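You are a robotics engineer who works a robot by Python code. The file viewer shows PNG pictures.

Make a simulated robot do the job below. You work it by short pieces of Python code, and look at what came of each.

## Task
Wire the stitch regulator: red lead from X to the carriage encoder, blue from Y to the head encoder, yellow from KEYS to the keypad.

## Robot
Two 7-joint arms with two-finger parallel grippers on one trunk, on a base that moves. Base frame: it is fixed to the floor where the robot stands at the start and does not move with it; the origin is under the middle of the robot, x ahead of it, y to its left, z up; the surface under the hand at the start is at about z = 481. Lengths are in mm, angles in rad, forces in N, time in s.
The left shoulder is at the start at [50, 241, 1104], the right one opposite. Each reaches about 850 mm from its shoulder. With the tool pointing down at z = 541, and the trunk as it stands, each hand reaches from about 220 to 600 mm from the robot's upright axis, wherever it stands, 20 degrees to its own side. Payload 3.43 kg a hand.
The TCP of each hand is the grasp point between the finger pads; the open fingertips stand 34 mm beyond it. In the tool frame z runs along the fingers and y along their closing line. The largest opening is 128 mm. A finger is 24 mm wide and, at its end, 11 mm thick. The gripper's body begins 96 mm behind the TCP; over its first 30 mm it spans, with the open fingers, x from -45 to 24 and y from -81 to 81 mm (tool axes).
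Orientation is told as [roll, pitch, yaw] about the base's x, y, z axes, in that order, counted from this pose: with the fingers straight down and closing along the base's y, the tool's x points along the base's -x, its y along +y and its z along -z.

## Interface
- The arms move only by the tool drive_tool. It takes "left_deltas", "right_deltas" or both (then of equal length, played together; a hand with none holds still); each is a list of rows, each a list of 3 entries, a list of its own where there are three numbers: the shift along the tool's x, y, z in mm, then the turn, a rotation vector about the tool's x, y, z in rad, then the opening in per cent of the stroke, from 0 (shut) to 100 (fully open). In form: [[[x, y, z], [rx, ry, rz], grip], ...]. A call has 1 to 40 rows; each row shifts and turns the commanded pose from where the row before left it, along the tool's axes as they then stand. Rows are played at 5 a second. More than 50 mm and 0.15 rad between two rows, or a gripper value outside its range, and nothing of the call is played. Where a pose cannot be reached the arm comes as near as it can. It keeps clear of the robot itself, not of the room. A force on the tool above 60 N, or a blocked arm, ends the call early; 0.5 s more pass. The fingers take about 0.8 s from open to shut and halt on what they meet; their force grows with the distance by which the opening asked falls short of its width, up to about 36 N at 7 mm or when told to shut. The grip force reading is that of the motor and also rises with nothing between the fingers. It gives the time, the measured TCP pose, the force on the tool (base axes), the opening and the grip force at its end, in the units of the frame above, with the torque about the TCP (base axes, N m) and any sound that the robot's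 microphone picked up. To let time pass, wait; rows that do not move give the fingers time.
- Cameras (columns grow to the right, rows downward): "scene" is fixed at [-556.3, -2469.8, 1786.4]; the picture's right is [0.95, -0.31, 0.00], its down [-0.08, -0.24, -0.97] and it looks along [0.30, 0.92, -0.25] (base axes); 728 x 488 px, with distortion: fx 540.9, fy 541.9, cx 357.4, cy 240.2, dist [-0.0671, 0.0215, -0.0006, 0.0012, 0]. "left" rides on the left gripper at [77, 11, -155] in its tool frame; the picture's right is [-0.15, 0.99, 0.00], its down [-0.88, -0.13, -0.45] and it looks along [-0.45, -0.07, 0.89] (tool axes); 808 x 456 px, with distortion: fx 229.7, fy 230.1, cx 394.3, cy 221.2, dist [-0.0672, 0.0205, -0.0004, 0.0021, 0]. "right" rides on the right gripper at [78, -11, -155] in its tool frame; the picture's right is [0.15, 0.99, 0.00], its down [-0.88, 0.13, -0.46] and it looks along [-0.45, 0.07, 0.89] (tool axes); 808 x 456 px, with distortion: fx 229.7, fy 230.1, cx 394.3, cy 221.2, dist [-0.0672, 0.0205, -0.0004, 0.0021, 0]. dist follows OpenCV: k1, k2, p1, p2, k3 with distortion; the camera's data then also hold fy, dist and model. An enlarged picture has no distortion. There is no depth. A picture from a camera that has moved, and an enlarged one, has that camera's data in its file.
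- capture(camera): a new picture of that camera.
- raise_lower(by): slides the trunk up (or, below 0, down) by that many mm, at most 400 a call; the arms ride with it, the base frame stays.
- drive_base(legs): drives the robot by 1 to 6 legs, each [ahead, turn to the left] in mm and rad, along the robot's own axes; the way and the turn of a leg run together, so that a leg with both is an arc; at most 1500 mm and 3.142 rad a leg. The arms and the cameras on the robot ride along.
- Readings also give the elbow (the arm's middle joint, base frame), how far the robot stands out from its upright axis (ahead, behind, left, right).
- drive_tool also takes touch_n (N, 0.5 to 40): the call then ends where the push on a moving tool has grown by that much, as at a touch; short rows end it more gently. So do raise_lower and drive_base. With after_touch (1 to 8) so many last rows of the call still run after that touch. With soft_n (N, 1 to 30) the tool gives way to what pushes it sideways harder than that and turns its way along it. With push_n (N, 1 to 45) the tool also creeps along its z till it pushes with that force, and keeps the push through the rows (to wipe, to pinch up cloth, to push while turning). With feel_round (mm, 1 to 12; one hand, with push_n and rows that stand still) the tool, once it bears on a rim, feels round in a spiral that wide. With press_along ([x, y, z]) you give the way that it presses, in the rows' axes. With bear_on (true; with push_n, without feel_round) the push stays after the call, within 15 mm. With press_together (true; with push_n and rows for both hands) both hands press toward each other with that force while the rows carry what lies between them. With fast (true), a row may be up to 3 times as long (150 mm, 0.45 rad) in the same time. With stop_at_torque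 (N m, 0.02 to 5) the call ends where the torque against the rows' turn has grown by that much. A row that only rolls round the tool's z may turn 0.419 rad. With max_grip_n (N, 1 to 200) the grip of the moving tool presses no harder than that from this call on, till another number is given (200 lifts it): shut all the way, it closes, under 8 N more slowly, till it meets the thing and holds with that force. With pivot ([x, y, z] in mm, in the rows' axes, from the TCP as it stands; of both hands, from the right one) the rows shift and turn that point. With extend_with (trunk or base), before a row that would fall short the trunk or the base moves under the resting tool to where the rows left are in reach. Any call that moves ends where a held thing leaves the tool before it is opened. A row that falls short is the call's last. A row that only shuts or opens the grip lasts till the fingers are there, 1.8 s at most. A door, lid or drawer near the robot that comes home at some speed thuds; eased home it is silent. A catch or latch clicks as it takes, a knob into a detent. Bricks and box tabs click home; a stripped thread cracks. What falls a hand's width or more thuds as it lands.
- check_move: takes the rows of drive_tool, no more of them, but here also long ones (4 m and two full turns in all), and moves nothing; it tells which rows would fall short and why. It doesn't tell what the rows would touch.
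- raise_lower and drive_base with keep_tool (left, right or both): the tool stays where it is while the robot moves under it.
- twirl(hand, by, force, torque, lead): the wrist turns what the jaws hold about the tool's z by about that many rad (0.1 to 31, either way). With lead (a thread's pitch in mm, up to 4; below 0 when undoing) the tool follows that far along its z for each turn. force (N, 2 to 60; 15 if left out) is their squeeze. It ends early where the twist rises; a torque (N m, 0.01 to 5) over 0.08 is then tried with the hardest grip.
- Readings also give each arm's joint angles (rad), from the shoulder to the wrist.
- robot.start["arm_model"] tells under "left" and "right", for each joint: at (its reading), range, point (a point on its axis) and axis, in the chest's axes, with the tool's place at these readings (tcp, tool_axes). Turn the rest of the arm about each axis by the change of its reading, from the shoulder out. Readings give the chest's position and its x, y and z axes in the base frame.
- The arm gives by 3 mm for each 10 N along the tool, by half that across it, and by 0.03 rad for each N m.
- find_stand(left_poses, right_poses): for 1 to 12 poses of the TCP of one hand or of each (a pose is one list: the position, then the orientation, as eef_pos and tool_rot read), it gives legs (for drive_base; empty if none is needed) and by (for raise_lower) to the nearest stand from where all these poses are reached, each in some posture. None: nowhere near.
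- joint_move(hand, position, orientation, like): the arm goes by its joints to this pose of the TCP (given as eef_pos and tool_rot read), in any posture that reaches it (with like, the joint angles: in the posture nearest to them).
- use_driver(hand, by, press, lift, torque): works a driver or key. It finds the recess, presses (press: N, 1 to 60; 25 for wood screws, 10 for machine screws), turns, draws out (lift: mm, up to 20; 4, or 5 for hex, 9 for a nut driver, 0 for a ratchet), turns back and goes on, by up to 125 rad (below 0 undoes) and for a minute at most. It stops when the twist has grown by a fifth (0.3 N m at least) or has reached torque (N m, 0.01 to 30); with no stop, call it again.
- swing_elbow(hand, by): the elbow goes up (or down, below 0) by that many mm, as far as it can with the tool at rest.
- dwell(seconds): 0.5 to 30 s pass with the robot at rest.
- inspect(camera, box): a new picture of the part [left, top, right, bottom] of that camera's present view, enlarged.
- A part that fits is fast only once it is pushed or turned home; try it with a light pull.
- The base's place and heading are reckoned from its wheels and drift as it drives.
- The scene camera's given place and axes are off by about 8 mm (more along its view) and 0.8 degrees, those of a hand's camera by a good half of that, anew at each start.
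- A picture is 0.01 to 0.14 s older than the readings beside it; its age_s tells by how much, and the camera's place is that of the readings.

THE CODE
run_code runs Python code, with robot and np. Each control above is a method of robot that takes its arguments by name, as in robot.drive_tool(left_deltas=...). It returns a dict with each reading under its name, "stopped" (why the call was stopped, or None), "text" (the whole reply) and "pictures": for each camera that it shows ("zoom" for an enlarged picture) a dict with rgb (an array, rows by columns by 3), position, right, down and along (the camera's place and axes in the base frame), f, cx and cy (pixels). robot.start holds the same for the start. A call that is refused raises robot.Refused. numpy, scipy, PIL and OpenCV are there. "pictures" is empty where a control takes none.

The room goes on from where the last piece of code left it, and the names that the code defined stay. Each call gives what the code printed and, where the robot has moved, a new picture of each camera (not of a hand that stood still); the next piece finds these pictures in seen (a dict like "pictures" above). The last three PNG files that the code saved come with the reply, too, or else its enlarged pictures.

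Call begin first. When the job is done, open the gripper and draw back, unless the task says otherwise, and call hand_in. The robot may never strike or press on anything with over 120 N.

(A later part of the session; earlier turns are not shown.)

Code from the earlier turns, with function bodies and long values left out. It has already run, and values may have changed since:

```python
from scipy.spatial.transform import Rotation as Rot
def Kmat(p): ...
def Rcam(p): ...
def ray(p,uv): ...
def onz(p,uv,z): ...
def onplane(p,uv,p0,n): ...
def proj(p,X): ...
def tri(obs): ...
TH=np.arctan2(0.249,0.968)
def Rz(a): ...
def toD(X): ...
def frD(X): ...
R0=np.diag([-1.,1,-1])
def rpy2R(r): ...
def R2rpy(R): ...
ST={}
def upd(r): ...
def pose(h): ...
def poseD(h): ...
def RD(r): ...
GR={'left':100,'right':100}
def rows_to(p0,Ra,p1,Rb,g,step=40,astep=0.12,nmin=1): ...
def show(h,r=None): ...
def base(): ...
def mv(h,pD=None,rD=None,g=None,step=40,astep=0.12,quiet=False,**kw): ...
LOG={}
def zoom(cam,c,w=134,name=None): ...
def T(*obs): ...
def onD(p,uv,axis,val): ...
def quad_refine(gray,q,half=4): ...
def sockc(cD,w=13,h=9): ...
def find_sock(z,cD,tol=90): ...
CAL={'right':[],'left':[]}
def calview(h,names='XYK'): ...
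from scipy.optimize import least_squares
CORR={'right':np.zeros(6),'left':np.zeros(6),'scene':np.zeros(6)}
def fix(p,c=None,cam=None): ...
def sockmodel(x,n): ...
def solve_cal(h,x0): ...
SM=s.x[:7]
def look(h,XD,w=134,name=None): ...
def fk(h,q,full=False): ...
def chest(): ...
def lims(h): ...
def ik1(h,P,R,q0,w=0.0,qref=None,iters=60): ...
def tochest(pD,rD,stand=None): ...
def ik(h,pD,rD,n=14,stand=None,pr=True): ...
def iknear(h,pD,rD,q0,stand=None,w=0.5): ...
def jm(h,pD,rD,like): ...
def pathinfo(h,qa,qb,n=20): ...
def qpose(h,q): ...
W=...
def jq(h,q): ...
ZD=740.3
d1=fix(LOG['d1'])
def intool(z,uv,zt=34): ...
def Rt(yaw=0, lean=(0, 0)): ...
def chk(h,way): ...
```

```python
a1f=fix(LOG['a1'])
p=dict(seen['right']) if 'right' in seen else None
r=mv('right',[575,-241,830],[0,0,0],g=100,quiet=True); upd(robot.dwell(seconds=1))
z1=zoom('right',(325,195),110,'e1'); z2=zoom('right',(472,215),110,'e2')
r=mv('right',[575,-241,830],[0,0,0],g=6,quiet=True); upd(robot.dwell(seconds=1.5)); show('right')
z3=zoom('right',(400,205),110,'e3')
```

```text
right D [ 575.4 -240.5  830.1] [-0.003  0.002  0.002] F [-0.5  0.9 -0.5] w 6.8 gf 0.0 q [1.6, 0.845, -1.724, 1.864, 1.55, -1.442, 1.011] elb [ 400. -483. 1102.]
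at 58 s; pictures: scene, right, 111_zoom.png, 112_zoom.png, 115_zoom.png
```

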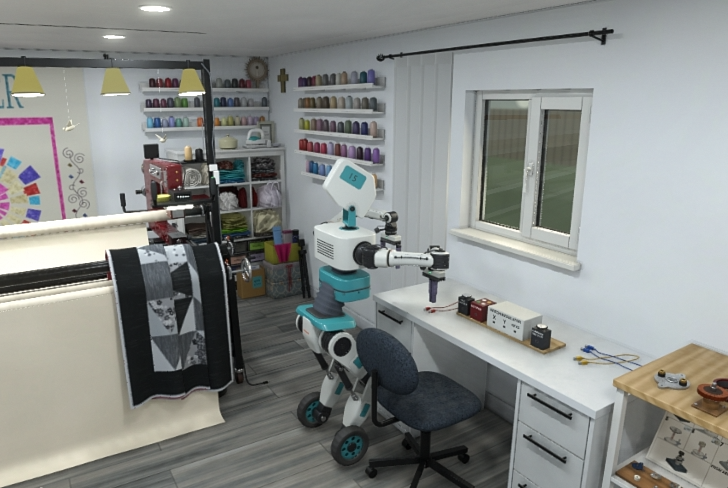

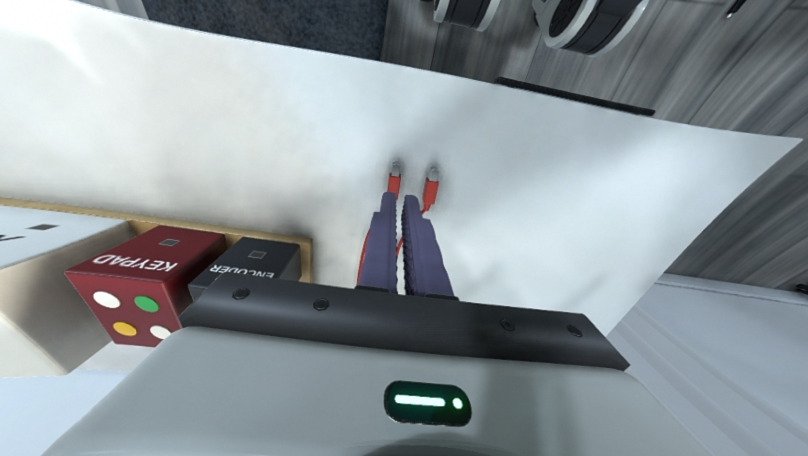

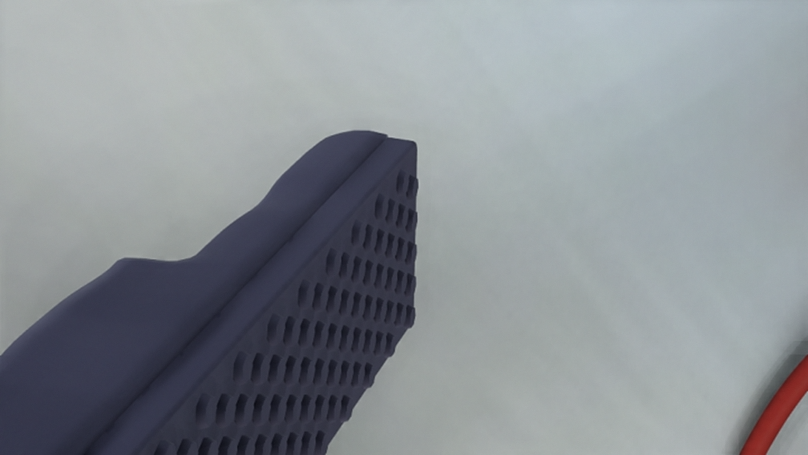

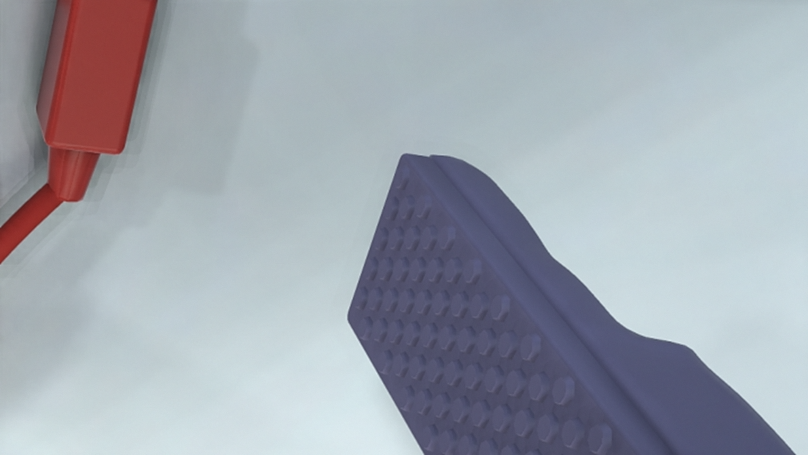

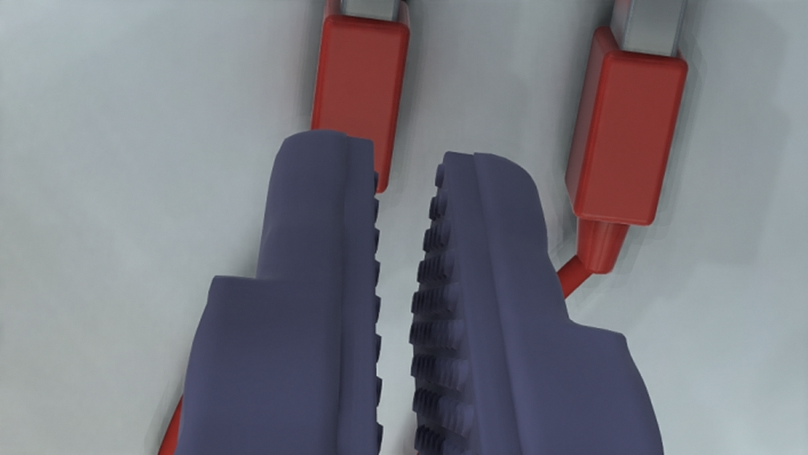

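```python
for k,uvs in dict(e1=[(417,141),(413,325)],e2=[(402,153),(347,318)],e3=[(373,139),(445,151)]).items():
    for uv in uvs: print(k,intool(fix(LOG[k]),uv),intool(LOG[k],uv))
for k in ['e1','e3','d1']:
    z=LOG[k];p,R=z['tool'];print(R.T@(z['position']-p),R.T@z['right'],R.T@z['along'],z['age_s'])
z=CAL['right'][3][1];p,R=z['tool'];print(R.T@(z['position']-p),R.T@z['right'],R.T@z['along'],z['age_s'])
```

```text
e1 [ 12.034 -61.704  34.   ] [ 10.026 -60.814  34.   ]
e1 [-12.311 -61.722  34.   ] [-14.26  -61.016  34.   ]
e2 [11.809 69.539 34.   ] [ 8.858 69.93  34.   ]
e2 [-11.816  69.564  34.   ] [-14.771  69.875  34.   ]
e3 [12.035 -0.539 34.   ] [ 9.588  0.039 34.   ]
e3 [11.874  8.249 34.   ] [ 9.364  8.794 34.   ]
[  77.708  -11.265 -155.412] [0.148 0.989 0.001] [-0.45   0.067  0.89 ] 0.05
[  77.708  -11.265 -155.412] [0.148 0.989 0.001] [-0.45   0.067  0.89 ] 0.049
[  76.409  -10.332 -156.464] [0.146 0.989 0.   ] [-0.45   0.066  0.891] 0.038
[  78.121  -10.813 -154.738] [ 0.147  0.989 -0.   ] [-0.452  0.067  0.889] 0.028
at 58 s; pictures: none, as the robot has not moved
```

```python
def camnom(h,zs):
    P=[];Q=[]
    for z in zs:
        p,R=z['tool'];P.append(R.T@(z['position']-p));Q.append(Rcam(z)@R)
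    print('cam in tool',np.mean(P,0),np.std(P,0))
    return np.mean(P,0),Rot.from_matrix(Q).mean().as_matrix()
NOM={'right':camnom('right',[c[1] for c in CAL['right']]+[LOG[k] for k in('e1','d1','b1')])}
def toolcam(z,c=None):
    P,Q=NOM[z['cam']]; q=dict(z); q['position']=P; q['right'],q['down'],q['along']=Q; return fix(q,c)
FING={'right':[('e1',(417,141),(1,-1)),('e1',(413,325),(-1,-1)),('e2',(402,153),(1,1)),('e2',(347,318),(-1,1))]}
def solve_cal(h,x0,wf=1.0):
    keys=[]; 
    for n,z,q in CAL[h]:
        k=tuple(z['position'])
        if k not in keys: keys.append(k)
    nv=len(keys)
    def res(x):
        c=x[7:13]; o=[]
        for n,z,q in CAL[h]:
            i=keys.index(tuple(z['position'])); nu=x[15+6*i:21+6*i]
            o.append((proj(fix(z,c+nu),sockmodel(x,n))-q).ravel()/0.7)
        for k,uv,(a,b) in FING[h]:
            o.append((proj(toolcam(LOG[k],c),[a*x[13],b*x[14],34])[0]-uv)/3*wf)
        o+= [c[:3]/4,c[3:]/0.007,[(x[13]-12)/0.5,(x[14]-65.3)/0.5],(x[15:].reshape(-1,6)/[.5,.5,.5,.002,.002,.002]).ravel()]
        return np.concatenate(o)
    xs=np.r_[1,1,1,.01,1,1,1,1,1,1,.01,.01,.01,1,1,np.tile([1,1,1,.01,.01,.01],nv)]
    s=least_squares(res,np.r_[x0,np.zeros(6),12,65.3,np.zeros(6*nv)],x_scale=xs)
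    cov=np.linalg.inv(s.jac.T@s.jac)
    print('cost',2*s.cost,len(s.fun)-len(s.x),'sock',s.x[:7],'cam',s.x[7:10],s.x[10:13]*1000,s.x[13:15],'\nsd',np.sqrt(np.diag(cov))[:13])
    print(s.x[15:].reshape(-1,6)*[1,1,1,1e3,1e3,1e3])
    for k,uv,ab in FING[h]: print(onplane(toolcam(LOG[k],s.x[7:13]),uv,[0,0,34],[0,0,1]),end=' ')
    print()
    return s
s0=solve_cal('right',SM,0.0)
s=solve_cal('right',SM,1.0)
```

```text
cam in tool [  77.264  -10.328 -154.671] [1.288 0.569 1.297]
cost 17.587414588424092 161 sock [ 659.256 -590.353  789.601    0.007   65.017   13.035    9.021] cam [-1.562 -1.238  0.4  ] [-3.807 -1.975  7.886] [12.  65.3] 
sd [0.825 0.873 0.99  0.004 0.489 0.105 0.08  1.315 1.103 2.029 0.002 0.003 0.002]
[[ 0.062 -0.401 -0.508 -2.312  0.226 -0.829]
 [ 0.214  0.287  0.265  1.353 -1.015  0.329]
 [-0.192 -0.195 -0.024 -0.633  0.619 -1.56 ]
 [-0.071  0.218  0.089  1.365 -0.215  0.954]
 [-0.237  0.223  0.002  0.636  1.081  0.974]
 [ 0.256  0.006  0.095 -0.004 -1.244  0.584]
 [-0.189  0.065  0.204  0.486  0.759  0.13 ]
 [ 0.133 -0.221 -0.116 -1.203 -0.372  0.063]]
[ 11.135 -61.102  34.   ] [-12.895 -61.138  34.   ] [10.862 68.319 34.   ] [-12.48   68.378  34.   ] 
cost 37.26837417804454 161 sock [ 659.029 -593.182  788.895    0.007   65.129   13.058    9.043] cam [-5.984 -2.421 -0.521] [-3.611 -6.894  7.245] [11.875 64.904] 
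sd [0.748 0.372 0.56  0.003 0.333 0.076 0.063 0.649 0.536 1.275 0.002 0.003 0.002]
[[ 0.084 -0.374 -0.534 -2.184  0.142 -0.767]
 [ 0.317  0.304  0.456  1.434 -1.427  0.44 ]
 [ 0.001 -0.149  0.262 -0.597 -0.194 -1.011]
 [-0.06   0.629  0.472  2.819 -1.043  0.447]
 [ 0.13   0.03  -0.666 -0.034 -0.043 -0.011]
 [ 0.348  0.033  0.123  0.119 -1.663  0.699]
 [-0.051  0.326 -0.352  1.45   0.951  0.141]
 [ 0.252 -0.379  0.37  -1.718 -1.23   0.47 ]]
[ 11.952 -64.713  34.   ] [-12.074 -64.706  34.   ] [11.68  64.985 34.   ] [-11.734  65.077  34.   ]
at 58 s; pictures: none, as the robot has not moved
```

```python
CORR['right']=s.x[7:13].copy(); SM=s.x[:7].copy()
d1=fix(LOG['d1'])
C=np.array([onD(d1,uv,2,ZD+14.5) for uv in [(331,166),(406,172),(388,319),(317,311)]]); print(C,C.mean(0))
cA=C.mean(0); d=(C[2]+C[3]-C[0]-C[1]); yawA=np.arctan2(d[1],d[0]); print(yawA)
def mvp(h,pD,rD,g=None,tol=0.6,n=2,**kw):
    r=mv(h,pD,rD,g,quiet=True,**kw)
    for i in range(n):
        if r['stopped']: break
        upd(robot.dwell(seconds=0.5))
        if np.linalg.norm(poseD(h)[0]-pD)<tol: break
        r=mv(h,pD,rD,quiet=True,**kw)
    show(h); return r
r=mvp('right',[cA[0],cA[1],800],Rt(yawA),g=20)
r=mvp('right',[cA[0],cA[1],ZD+34+6],Rt(yawA),step=5,touch_n=4)
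z=look('right',[570,-242,756],110,'d2')
```

```text
[[ 561.616 -252.629  754.8  ]
 [ 560.766 -240.452  754.8  ]
 [ 586.739 -239.256  754.8  ]
 [ 587.106 -251.453  754.8  ]] [ 574.057 -245.948  754.8  ]
0.04606119159176716
right D [ 573.1 -245.8  798.3] [ 0.001 -0.001  0.049] F [ 0.2  0.1 -0.2] w 25.9 gf 0.0 q [1.538, 0.855, -1.747, 1.855, 1.494, -1.384, 0.953] elb [ 399. -484. 1091.] 
right D [ 573.9 -245.3  781. ] [-0.005  0.004  0.042] F [ 0.8 -0.1 -0.6] w 25.9 gf 0.2 q [1.501, 0.834, -1.759, 1.829, 1.464, -1.36, 0.963] elb [ 405. -480. 1082.]
at 65 s; pictures: scene, right, 128_zoom.png
```

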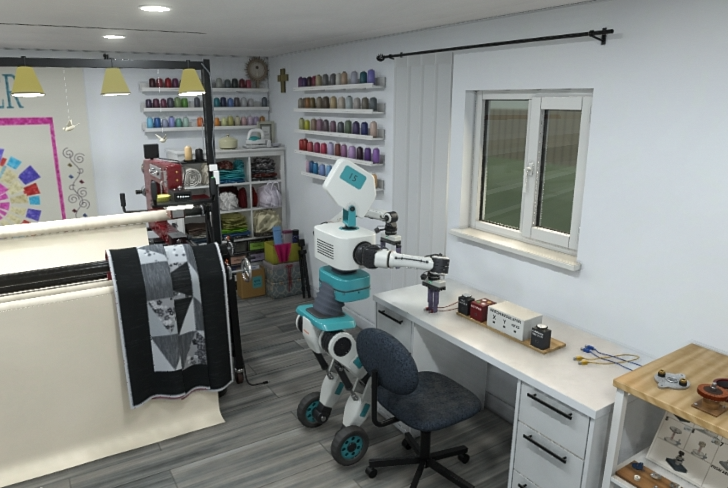

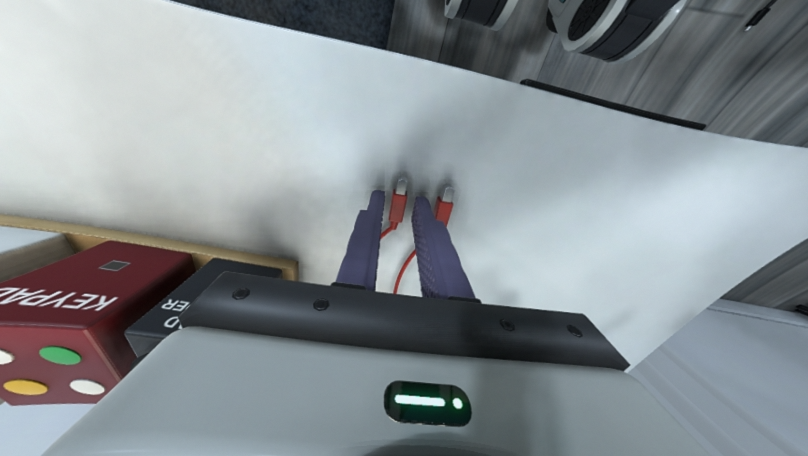

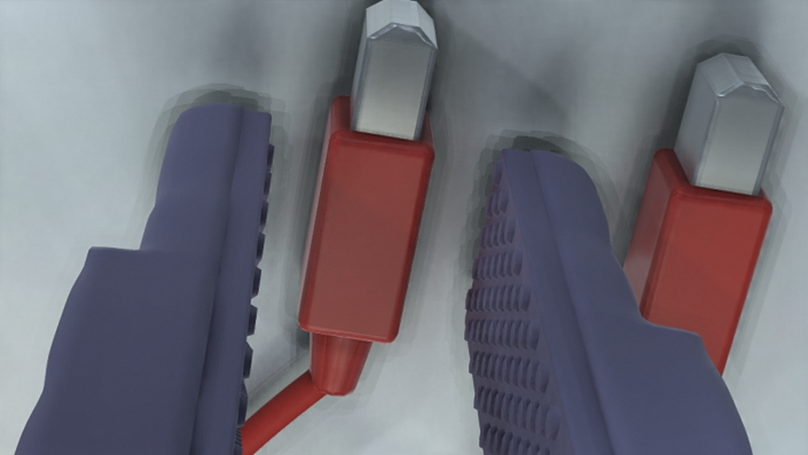

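```python
def grip(h,g,**kw):
    GR[h]=g
    r=upd(robot.drive_tool(**{h+'_deltas':[[[0,0,0],[0,0,0],g]]*2},**kw)); show(h,r); return r
r=grip('right',0,max_grip_n=20)
r=mv('right',[570,-250,805],Rt(yawA),step=10)
z=zoom('right',(400,200),110,'d3')
r=mv('right',[550,-310,805],Rt(np.pi/2*0.7),step=15,astep=0.08)
```

```text
right D [ 574.  -245.4  781. ] [-0.007  0.007  0.041] F [ 0.1 -0.   0.5] w 11.3 gf 19.2 q [1.501, 0.834, -1.759, 1.829, 1.464, -1.36, 0.963] elb [ 405. -480. 1082.] 
   > right joints allow a turn about the tool's z of: [1.92, -3.84]
   > stops so far: 1
right D [ 570.4 -248.5  803.4] [-0.001  0.002  0.051] F [ 0.5  0.1 -0.6] w 11.3 gf 19.1 q [1.531, 0.867, -1.74, 1.869, 1.487, -1.388, 0.955] elb [ 397. -489. 1095.] 
   > right joints allow a turn about the tool's z of: [1.92, -3.84]
   > stops so far: 1
right D [ 549.5 -311.5  804.8] [-0.004 -0.009  1.098] F [-0.  -1.2  0.3] w 11.3 gf 19.2 q [1.52, 1.073, -1.744, 1.948, 1.463, -1.37, -0.216] elb [ 344. -526. 1100.] 
   > right joints allow a turn about the tool's z of: [3.142, -2.793]
   > stops so far: 1
at 70 s; pictures: scene, right, 132_zoom.png
```

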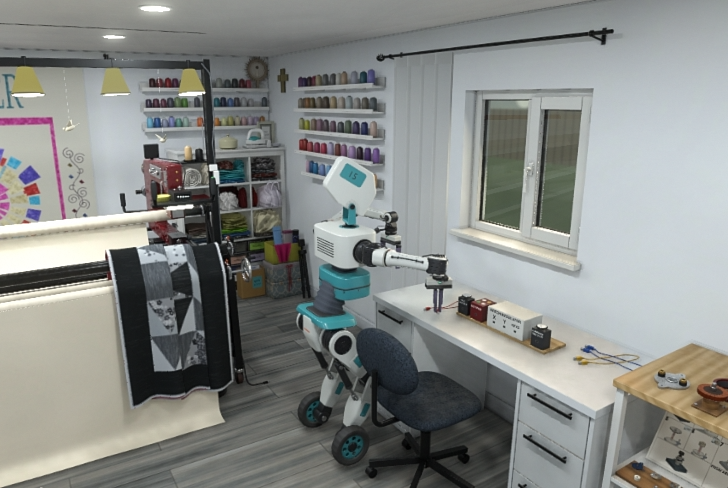

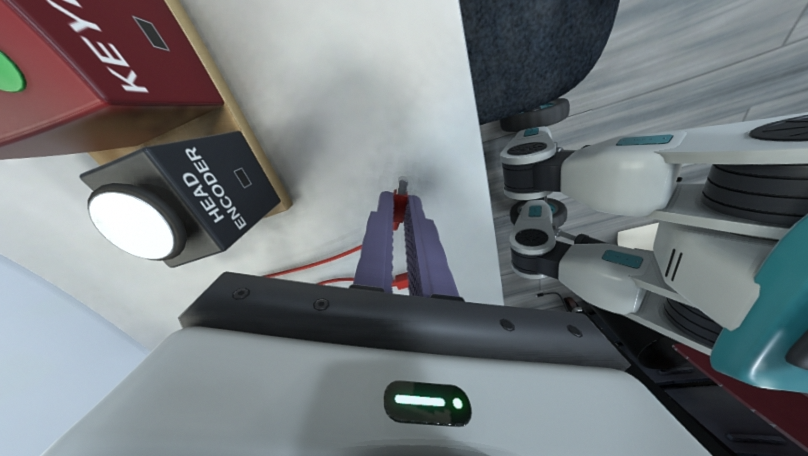

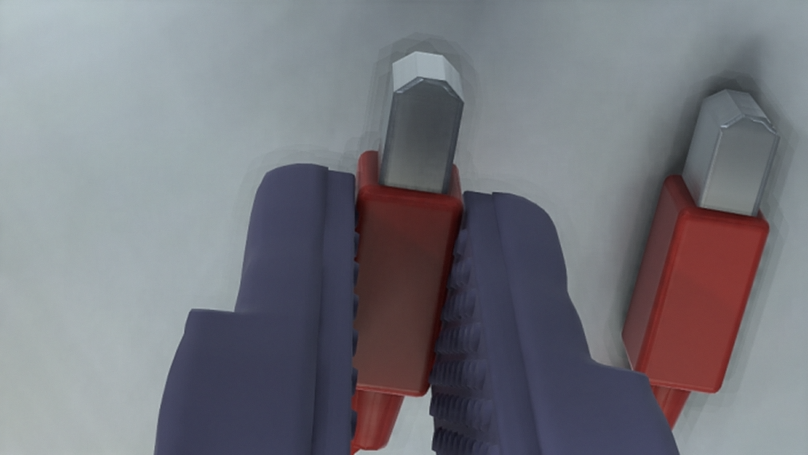

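```python
r=mv('right',[560,-420,800],Rt(np.pi/2),step=15,astep=0.08)
r=mvp('right',[560,-420,781.2],Rt(np.pi/2),step=4,touch_n=3)
r=grip('right',14)
r=mvp('right',[560,-420,785.3],Rt(np.pi/2),step=4)
z=zoom('right',(400,200),110,'d4')
r=grip('right',0,max_grip_n=12)
z=zoom('right',(400,200),110,'d5')
```

```text
right D [ 560.8 -418.9  799.5] [-0.004  0.003  1.564] F [-0.8  0.2  0.5] w 11.3 gf 19.7 q [1.517, 1.253, -1.719, 1.785, 1.51, -1.379, -1.03] elb [ 296. -549. 1094.] 
   > right joints allow a turn about the tool's z of: [4.014, -1.92]
   > stops so far: 1
right D [ 558.7 -418.9  782.6] [-0.004  0.003  1.572] F [-0.5  0.1 -0.4] w 11.3 gf 19.0 q [1.478, 1.246, -1.73, 1.773, 1.487, -1.333, -1.038] elb [ 299. -549. 1089.] 
right D [ 559.  -418.5  782.2] [-0.004  0.003  1.572] F [-0.3 -1.4 -0.7] w 17.8 gf 0.2 q [1.477, 1.246, -1.73, 1.773, 1.487, -1.333, -1.038] elb [ 299. -549. 1089.] 
   > right joints allow a turn about the tool's z of: [4.014, -1.92]
   > stops so far: 1
right D [ 558.9 -421.   784.8] [ 0.003 -0.003  1.57 ] F [-0.5 -0.2 -0.7] w 17.8 gf 0.1 q [1.48, 1.248, -1.723, 1.768, 1.499, -1.346, -1.049] elb [ 297. -551. 1089.] 
right D [ 558.9 -421.   784.6] [ 0.005 -0.003  1.57 ] F [ 0.7  0.7 -0.5] w 11.7 gf 11.4 q [1.48, 1.246, -1.723, 1.766, 1.499, -1.346, -1.049] elb [ 297. -551. 1089.] 
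   > right joints allow a turn about the tool's z of: [4.014, -1.92]
   > stops so far: 1
at 81 s; pictures: scene, right, 147_zoom.png, 149_zoom.png
```

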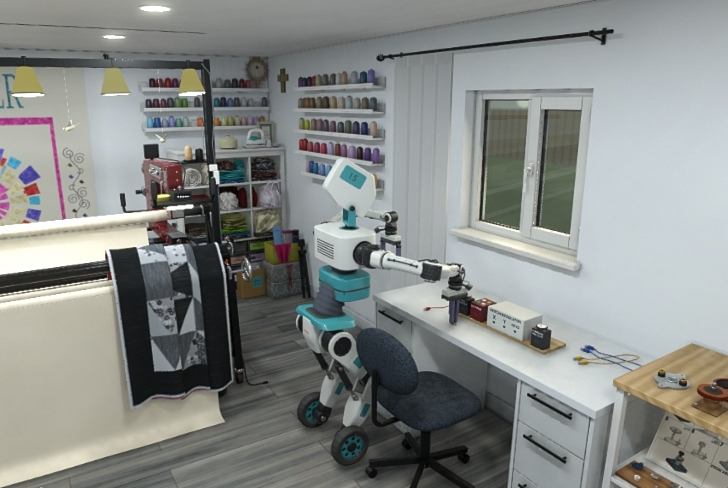

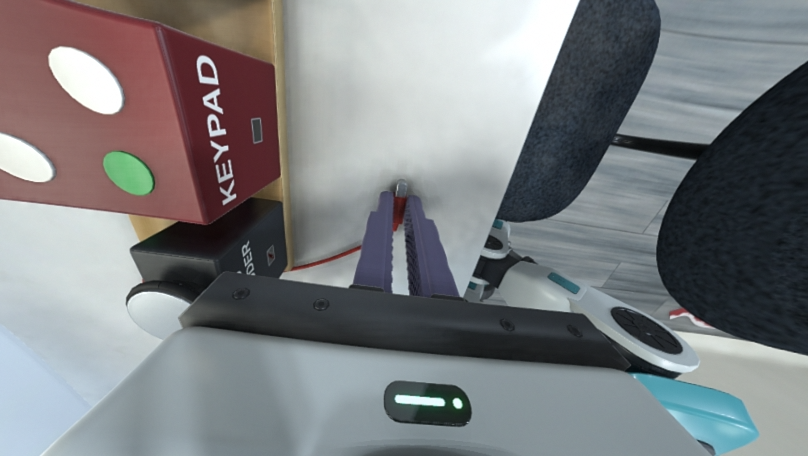

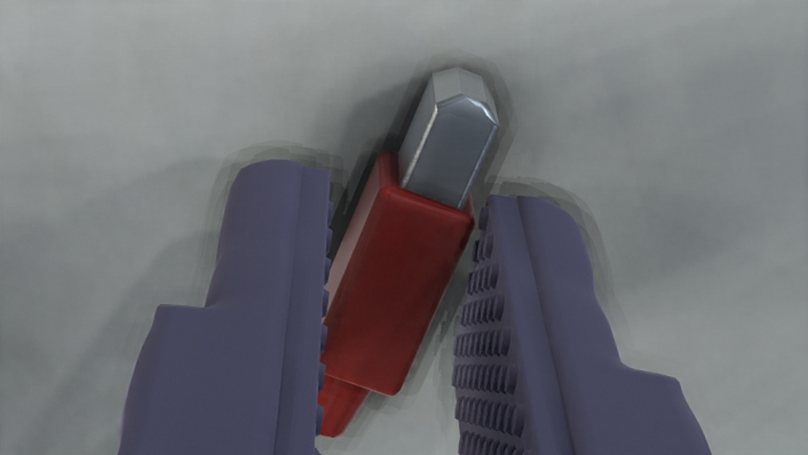

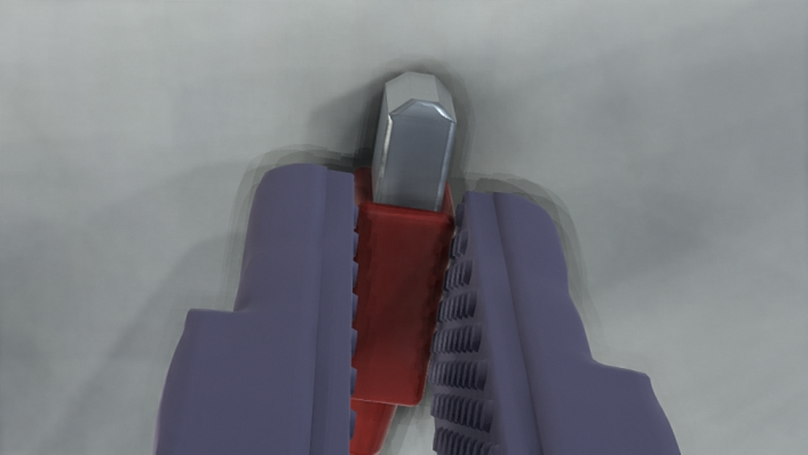

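```python
def mvpt(h,pt,XD,RDm,g=None,step=15,astep=0.08,quiet=False,**kw):
    # move so that tool point pt goes straight to XD (desk frame), ending with orientation RDm
    p0,Ra=pose(h); Rb=Rz(TH)@RDm; pt=np.array(pt,float); a=p0+Ra@pt; b=frD(XD)
    rv=Rot.from_matrix(Ra.T@Rb).as_rotvec()
    n=int(max(1,np.ceil(np.linalg.norm(b-a)/step),np.ceil(np.linalg.norm(rv)/astep)))
    if g is not None: GR[h]=g
    rows=[];R=Ra;p=p0
    for i in range(1,n+1):
        Rn=Ra@Rot.from_rotvec(rv*i/n).as_matrix(); pn=a+(b-a)*i/n-Rn@pt
        rows.append([[float(x) for x in R.T@(pn-p)],[float(x) for x in rv/n],float(GR[h])]); R,p=Rn,pn
    for i in range(0,len(rows),40):
        r=upd(robot.drive_tool(**{h+'_deltas':rows[i:i+40]},**kw))
        if r['stopped']: break
    if not quiet or r['stopped']:
        show(h,r); print('   pt',ptD(h,pt))
    return r
def ptD(h,pt):
    p,R=pose(h); return toD(p+R@np.array(pt,float))
def show(h,r=None):
    p,a=poseD(h)
    print(h,'D',np.round(p,1),a,'F',np.round(toD(ST[h+'_wrist_force']),1),'w',ST[h+'_gripper_width'],'gf',ST[h+'_grasp_force'],'q',np.round(ST[h+'_joint angles'],2),'elb',np.round(toD(ST[h+'_elbow'])))
    if r is not None:
        for l in r['text'].split('\n'):
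            if not l.startswith(('left_','right_','clock','trunk travel','robot x','stands out','chest','at ','stops so far')) and 'joints allow a turn' not in l: print('   >',l)
PV=[0,6,44.3]
print(ptD('right',PV))
r=mvpt('right',PV,[555,-421,748],Rt(np.pi/2),step=4)
r=mvpt('right',PV,[555,-421,748],Rt(np.pi/2,(0,-0.85)),astep=0.07)
z=zoom('right',(400,200),110,'d6')
```

```text
[ 552.716 -420.881  740.331]
right D [ 561.5 -421.4  793.2] [-0.002  0.003  1.572] F [-0.9  0.2 -0.4] w 11.7 gf 12.1 q [ 1.49  1.25 -1.71  1.77  1.5  -1.36 -1.04] elb [ 297. -548. 1090.]
   pt [ 555.619 -421.516  748.888]
right D [ 523.8 -419.2  783. ] [-0.85  -0.002  1.567] F [-0.4 -0.2  0.2] w 11.7 gf 11.5 q [ 1.28  1.74 -2.01  2.33  0.01 -0.59 -0.08] elb [ 145. -572. 1102.]
   pt [ 553.103 -419.239  749.255]
at 85 s; pictures: scene, right, 153_zoom.png
```

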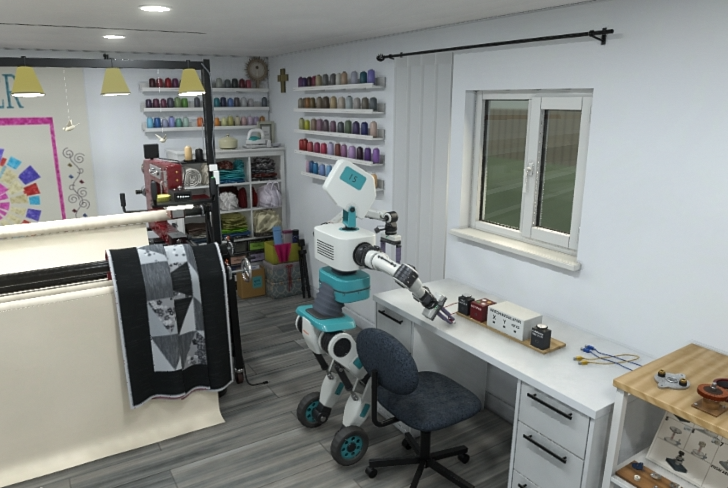

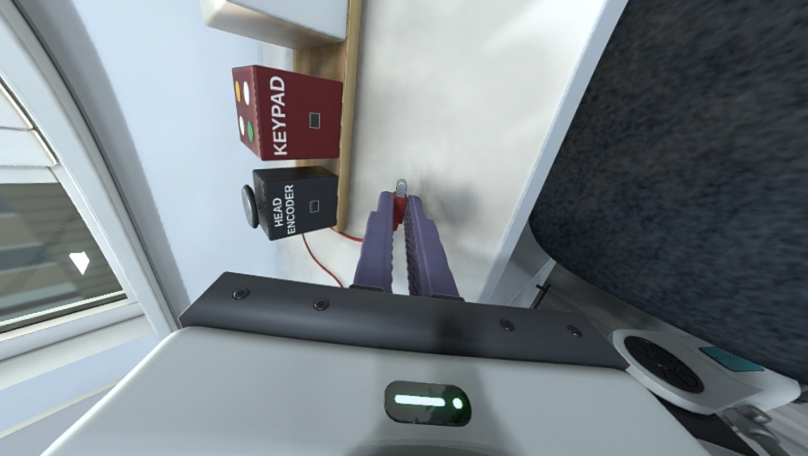

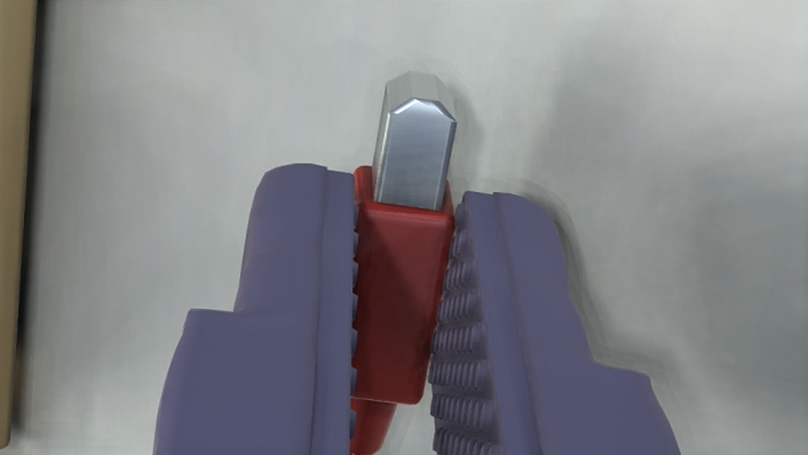

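```python
def rel(h,dD,g=None,n=1,**kw):
    p,R=pose(h)
    if g is not None: GR[h]=g
    d=R.T@frD(dD)/n
    r=upd(robot.drive_tool(**{h+'_deltas':[[[float(a) for a in d],[0,0,0],float(GR[h])]]*n},**kw)); show(h,r); return r
r=rel('right',[0,0,-12],n=16,touch_n=2.0); print(ptD('right',PV))
z=zoom('right',(400,200),110,'d7')
r=rel('right',[0,0,1.2])
r=grip('right',13)
z=zoom('right',(400,200),110,'d8')
r=rel('right',[-24,0,1.5],n=8)
z=zoom('right',(390,200),110,'d9')
```

```text
right D [ 524.7 -420.9  774.7] [-0.847 -0.003  1.569] F [-0.2 -0.3  0.9] w 11.7 gf 10.6 q [ 1.28  1.73 -2.03  2.31 -0.03 -0.59 -0.05] elb [ 146. -566. 1099.]
   > stopped in row 10 (right hand): the force on the tool changed by as much as was asked; the commanded pose now lies on the row's line, as far along as the tool got
[ 553.912 -420.826  740.867]
right D [ 524.7 -422.1  776.2] [-0.847 -0.003  1.569] F [ 0.3 -0.7 -1. ] w 11.7 gf 11.8 q [ 1.28  1.73 -2.02  2.31 -0.02 -0.59 -0.05] elb [ 146. -566. 1099.]
right D [ 524.5 -420.3  777.2] [-0.847 -0.003  1.569] F [-1.  -0.3  0.8] w 16.8 gf 0.1 q [ 1.28  1.73 -2.02  2.31 -0.02 -0.59 -0.06] elb [ 146. -570. 1099.]
right D [ 499.5 -420.6  777.8] [-0.847 -0.003  1.569] F [-0.2 -0.  -0.1] w 16.9 gf 0.1 q [ 1.26  1.8  -2.05  2.36 -0.1  -0.58 -0.03] elb [ 125. -566. 1107.]
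at 91 s; pictures: scene, right, 156_zoom.png, 159_zoom.png, 161_zoom.png
```

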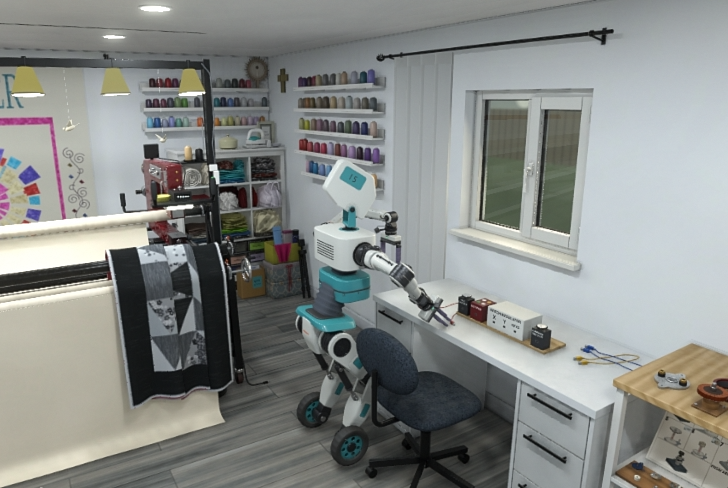

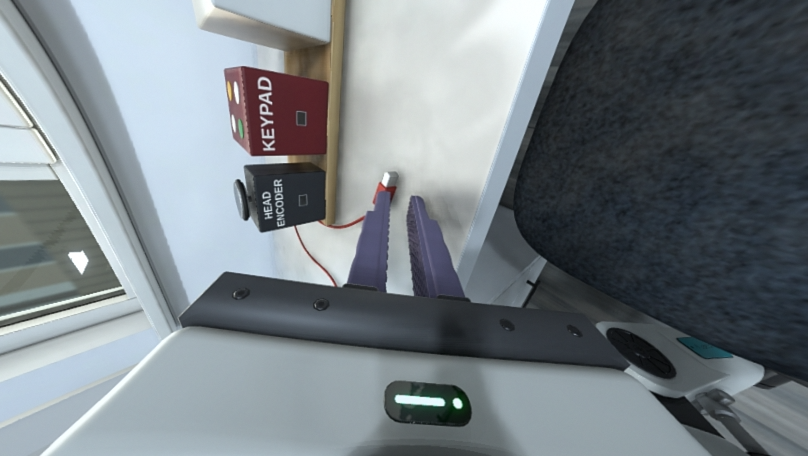

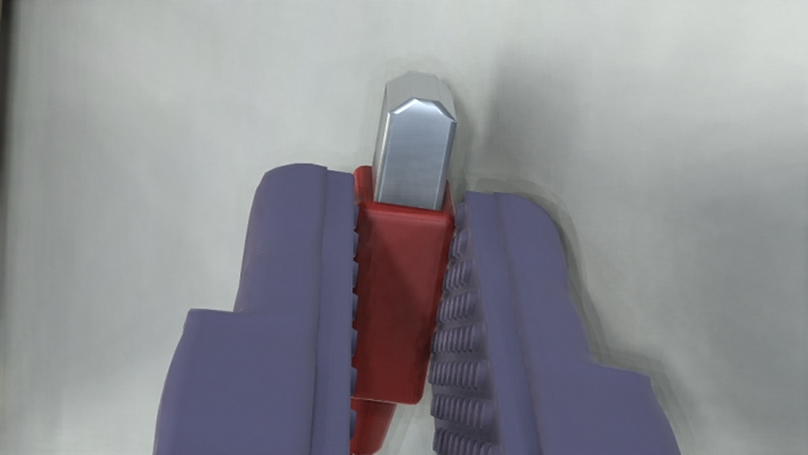

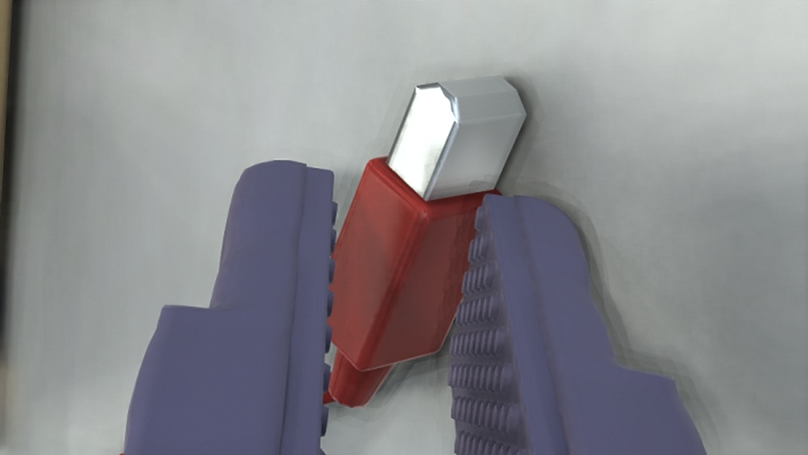

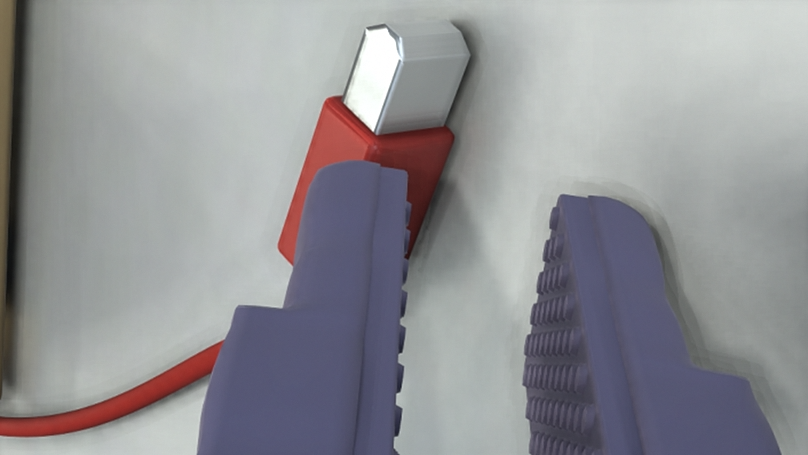

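```python
r=rel('right',[-10,0,40],n=3)
r=mv('right',[560,-390,850],Rt(np.pi/2),g=60)
upd(robot.dwell(seconds=0.5))
z=look('right',[555,-420,750],134,'f1')
z=zoom('scene',(445,308),70,'f2')
```

```text
right D [ 490.2 -421.1  819. ] [-0.844 -0.001  1.57 ] F [ 0.3 -0.4  0.9] w 16.9 gf 0.0 q [ 1.18  1.93 -1.87  2.47  0.12 -0.56 -0.2 ] elb [  93. -561. 1128.]
right D [ 561.  -390.1  849.5] [-0.003 -0.002  1.576] F [ 0.1  1.1 -0.4] w 76.4 gf 0.0 q [ 1.23  1.21 -1.2   1.85  1.47 -1.65 -0.96] elb [ 303. -545. 1062.]
at 95 s; pictures: scene, right, 167_zoom.png, 168_zoom.png
```

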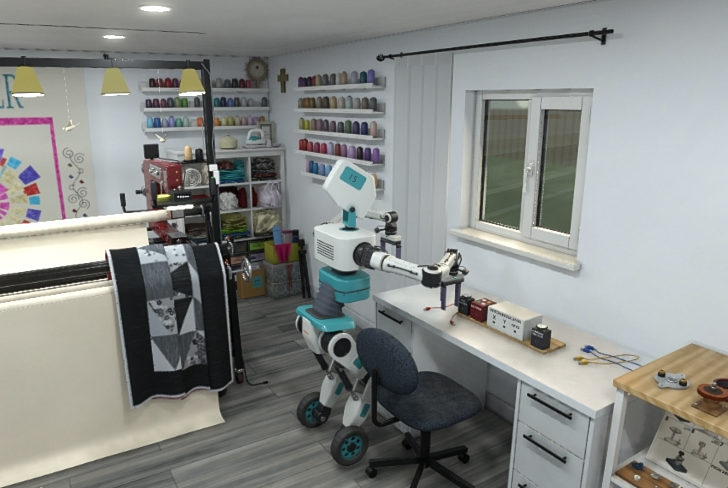

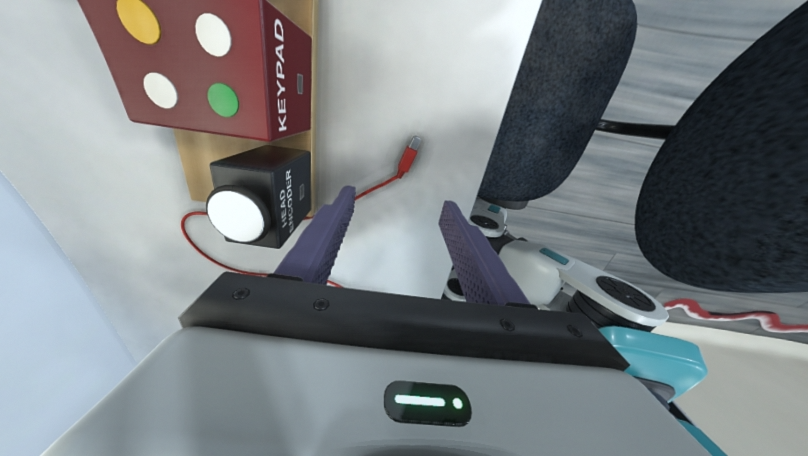

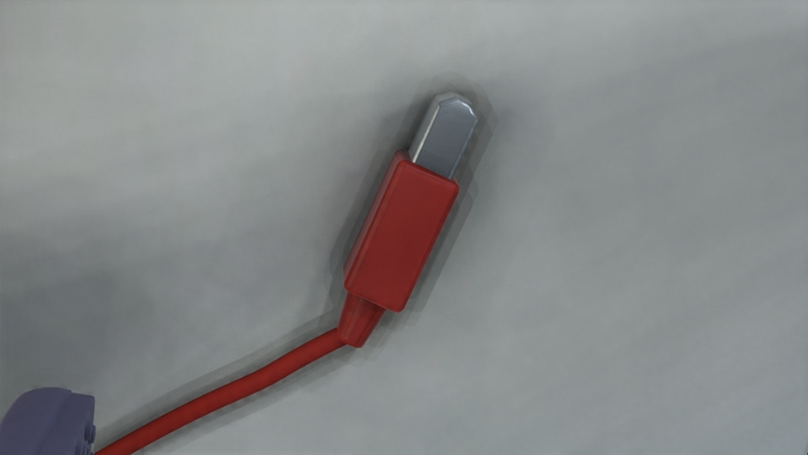

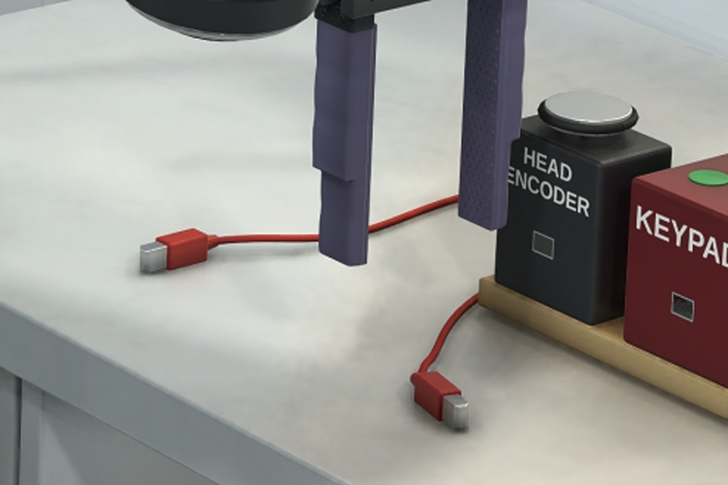

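```python
def trace(h,way,q0=None,stand=None,n=4):
    q=np.array(ST[h+'_joint angles'] if q0 is None else q0); prev=None
    for pD,Rm in way:
        pD=np.array(pD,float)
        if prev is not None:
            rv=Rot.from_matrix(Rm@prev[1].T).as_rotvec()
            for t in np.arange(1,n)/n:
                q,err,e=iknear(h,prev[0]+(pD-prev[0])*t,Rot.from_rotvec(rv*t).as_matrix()@prev[1],q,stand,w=0.3)
        q,err,e=iknear(h,pD,Rm,q,stand,w=0.3); prev=(pD,Rm)
        print(h,pD.round(),R2rpy(Rm).round(2),'q',q.round(2),'err %.1f'%err,'elb',e.round())
    return q
L45=np.pi/4
def tcp_for(X,Rm,pt): return np.array(X,float)-Rm@np.array(pt,float)
HP=np.array([570,-40,860.])
trace('left',[([560,-90,777],Rt(0)),([560,-90,850],Rt(0)),(tcp_for(HP+[25,0,0],Rt(0,(-L45,0)),[0,0,28]),Rt(0,(-L45,0)))])
trace('left',[([560,-90,777],Rt(0)),([560,-90,777],Rt(np.pi/2)),([560,-90,777],Rt(np.pi*0.99))])
trace('left',[([560,-90,777],Rt(0)),([560,-90,777],Rt(-np.pi/2)),([560,-90,777],Rt(-np.pi*0.99))])
trace('right',[([555,-420,777],Rt(1.2)),([560,-250,800],Rt(0)),([560,-90,777],Rt(-1.57))])
trace('right',[([555,-420,777],Rt(1.2)),([560,-250,850],Rt(0)),(tcp_for(HP,Rt(0,(L45,0)),[0,0,28]),Rt(0,(L45,0))),([560,-300,850],Rt(0)),([620,-593,817],Rt(0,(0,-0.2)))])
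print(Rt(0,(L45,0))[:,2])
```

```text
left [560. -90. 777.] [0. 0. 0.] q [ 1.48  0.   -1.73  1.39 -1.63  1.4  -1.73] err 0.0 elb [ 494.  198. 1066.]
left [560. -90. 850.] [0. 0. 0.] q [ 1.66  0.01 -1.72  1.43 -1.46  1.44 -1.72] err 0.0 elb [ 495.  201. 1123.]
left [595. -20. 880.] [-0.79  0.    0.  ] q [ 1.2   0.66 -1.25  1.76 -1.41  1.03 -2.19] err 0.0 elb [ 428.  394. 1012.]
left [560. -90. 777.] [0. 0. 0.] q [ 1.48  0.   -1.73  1.39 -1.63  1.4  -1.73] err 0.0 elb [ 494.  198. 1066.]
left [560. -90. 777.] [0.   0.   1.57] q [ 1.47  0.   -1.73  1.39 -1.64  1.4  -0.16] err 0.0 elb [ 494.  199. 1065.]
left [560. -90. 777.] [0.   0.   3.11] q [ 1.47  0.   -1.73  1.39 -1.64  1.4   1.38] err 0.0 elb [ 494.  199. 1065.]
left [560. -90. 777.] [0. 0. 0.] q [ 1.48  0.   -1.73  1.39 -1.63  1.4  -1.73] err 0.0 elb [ 494.  198. 1066.]
left [560. -90. 777.] [ 0.    0.   -1.57] q [ 1.52 -0.01 -1.78  1.4  -1.58  1.35 -2.98] err 94.7 elb [ 495.  196. 1078.]
left [560. -90. 777.] [ 0.    0.   -3.11] q [ 1.53 -0.01 -1.79  1.4  -1.58  1.34 -2.98] err 556.2 elb [ 495.  196. 1081.]
right [ 555. -420.  777.] [0.  0.  1.2] q [ 1.15  1.25 -1.33  1.79  1.41 -1.44 -0.67] err 0.0 elb [ 288. -552. 1055.]
right [ 560. -250.  800.] [0. 0. 0.] q [ 1.43  0.9  -1.6   1.92  1.44 -1.47  1.02] err 0.0 elb [ 388. -494. 1068.]
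right [560. -90. 777.] [ 0.    0.   -1.57] q [ 1.28  0.42 -1.49  1.74  1.3  -1.58  2.87] err 0.0 elb [ 461. -374. 1016.]
right [ 555. -420.  777.] [0.  0.  1.2] q [ 1.15  1.25 -1.33  1.79  1.41 -1.44 -0.67] err 0.0 elb [ 288. -552. 1055.]
right [ 560. -250.  850.] [0. 0. 0.] q [ 1.59  0.91 -1.64  1.94  1.57 -1.52  1.03] err 0.0 elb [ 388. -496. 1101.]
right [570. -60. 880.] [0.79 0.   0.  ] q [ 1.07  0.76 -1.1   1.88  1.7  -1.12  0.94] err 0.0 elb [ 394. -464.  992.]
right [ 560. -300.  850.] [0. 0. 0.] q [ 1.56  1.04 -1.6   1.93  1.55 -1.54  0.89] err 0.0 elb [ 356. -520. 1096.]
right [ 620. -593.  817.] [ 0.  -0.2  0. ] q [ 1.18  1.31 -1.23  1.27  1.5  -1.31 -0.05] err 0.0 elb [ 275. -558. 1067.]
[ 0.     0.707 -0.707]
at 95 s; pictures: none, as the robot has not moved
```

```python
def plug_from(z,uvs,h=15.5):
    # uvs: top face corners, front two then rear two
    C=np.array([onD(fix(z),uv,2,ZD+h) for uv in uvs]); c=C.mean(0); d=C[0]+C[1]-C[2]-C[3]
    print('centre',c,'dir',np.arctan2(d[1],d[0]),'len',np.linalg.norm(d)/2,'wid',np.linalg.norm(C[0]-C[1]),np.linalg.norm(C[2]-C[3]))
    return c,np.arctan2(d[1],d[0])
c,a=plug_from(LOG['f1'],[(399,160),(458,184),(403,311),(344,285)])
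yw=a+np.pi
r=mv('right',[c[0],c[1],800],Rt(yw),g=22,quiet=True)
r=mvp('right',[c[0],c[1],ZD+34+3],Rt(yw),step=5,touch_n=4)
r=grip('right',0,max_grip_n=20)
r=mv('right',[c[0],c[1]+5,815],Rt(yw),step=12,quiet=True)
r=mv('right',[555,-280,825],Rt(0.1),step=15,astep=0.1,quiet=True)
r=mv('right',[570,-70,805],Rt(-1.1),step=15,astep=0.1)
```

```text
centre [ 556.001 -419.899  755.8  ] dir -1.8017520568857004 len 24.54677505048711 wid 11.449267902635956 12.085743356094746
right D [ 559.1 -418.5  777.2] [ 0.001 -0.006  1.342] F [-0.1 -0.4  0.1] w 27.4 gf 0.0 q [ 1.1   1.24 -1.28  1.77  1.4  -1.45 -0.83] elb [ 288. -548. 1052.]
right D [ 558.6 -419.8  777.1] [ 0.001 -0.005  1.347] F [ 0.5  0.3 -0.5] w 11.6 gf 16.5 q [ 1.1   1.24 -1.28  1.77  1.4  -1.45 -0.83] elb [ 289. -551. 1053.]
right D [570.7 -76.2 805.8] [ 0.077  0.074 -1.058] F [ -5.2 -21.1  -4.3] w 11.6 gf 21.5 q [ 1.15  0.42 -1.24  1.77  1.22 -1.68  2.3 ] elb [ 450. -372.  987.]
at 110 s; pictures: scene, right, left
```

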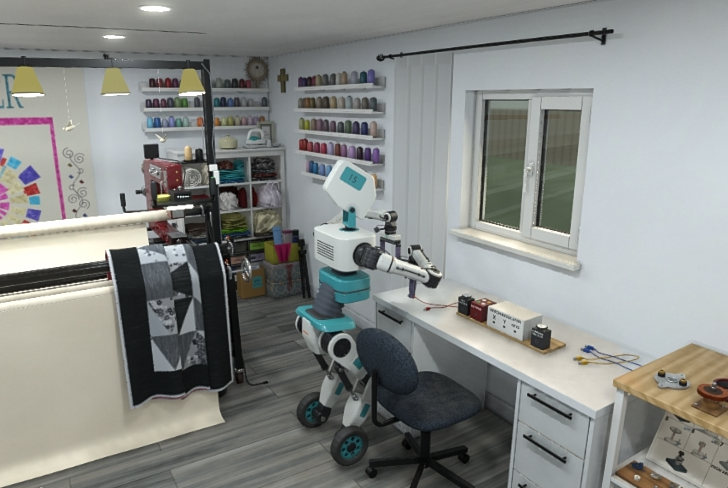

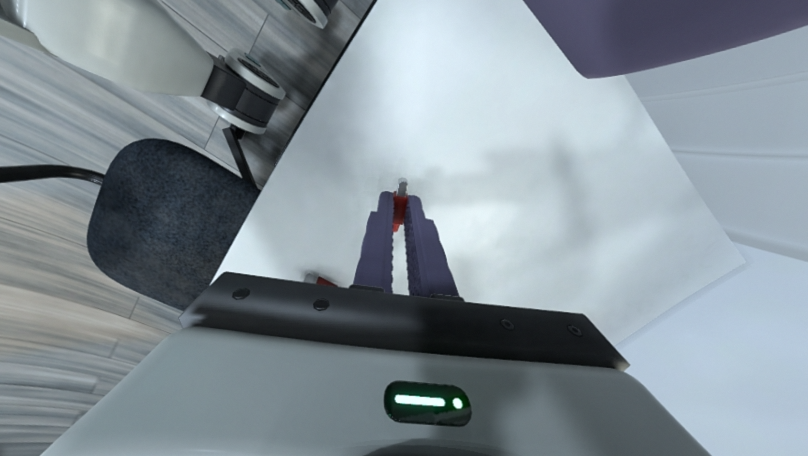

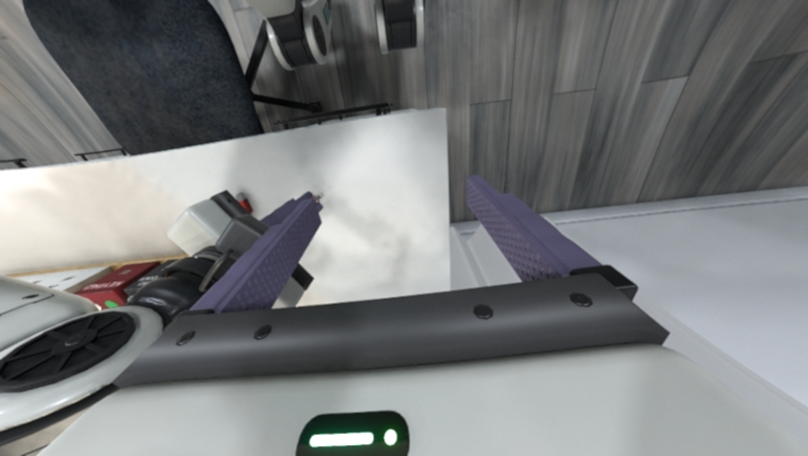

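```python
show('left')
r=mv('right',[570,-115,805],Rt(-1.0),step=15)
r=mv('left',[520,230,990],Rt(0))
upd(robot.dwell(seconds=0.5)); show('right'); show('left'); base()
```

```text
left D [520.7  67.7 961. ] [-0.014  0.002  0.018] F [ 5.6 19.8  3.7] w 125.2 gf 0.1 q [ 1.91  0.54 -1.63  1.92 -1.25  1.57 -1.74] elb [ 444.  364. 1188.]
right D [ 568.6 -109.8  809.2] [-0.047 -0.037 -1.024] F [-3.5 -6.6  2.5] w 11.6 gf 21.6 q [ 1.24  0.42 -1.34  1.72  1.29 -1.76  2.27] elb [ 456. -371. 1011.]
left D [520.7 227.  991.1] [-0.003 -0.006 -0.013] F [0.1 0.9 0.1] w 127.9 gf 0.0 q [ 1.97  1.02 -1.61  2.02 -1.25  1.74 -2.12] elb [ 352.  473. 1169.]
right D [ 569.1 -108.1  809.5] [-0.078 -0.062 -1.04 ] F [-0.9 -0.3 -0.6] w 11.6 gf 21.2 q [ 1.26  0.39 -1.35  1.69  1.3  -1.79  2.29] elb [ 463. -365. 1011.]
left D [520.7 226.8 990.9] [-0.002 -0.008 -0.013] F [-0.3  0.3 -0.3] w 127.9 gf 0.0 q [ 1.97  1.01 -1.61  2.02 -1.25  1.74 -2.11] elb [ 354.  471. 1170.]
base D [134.9 -22.    0. ] -0.001 chest [ 133.3  -19.3 1098.7] [-270.0, 131.0] [509.0, 280.0, 555.0, 402.0]
at 113 s; pictures: scene, right, left
```

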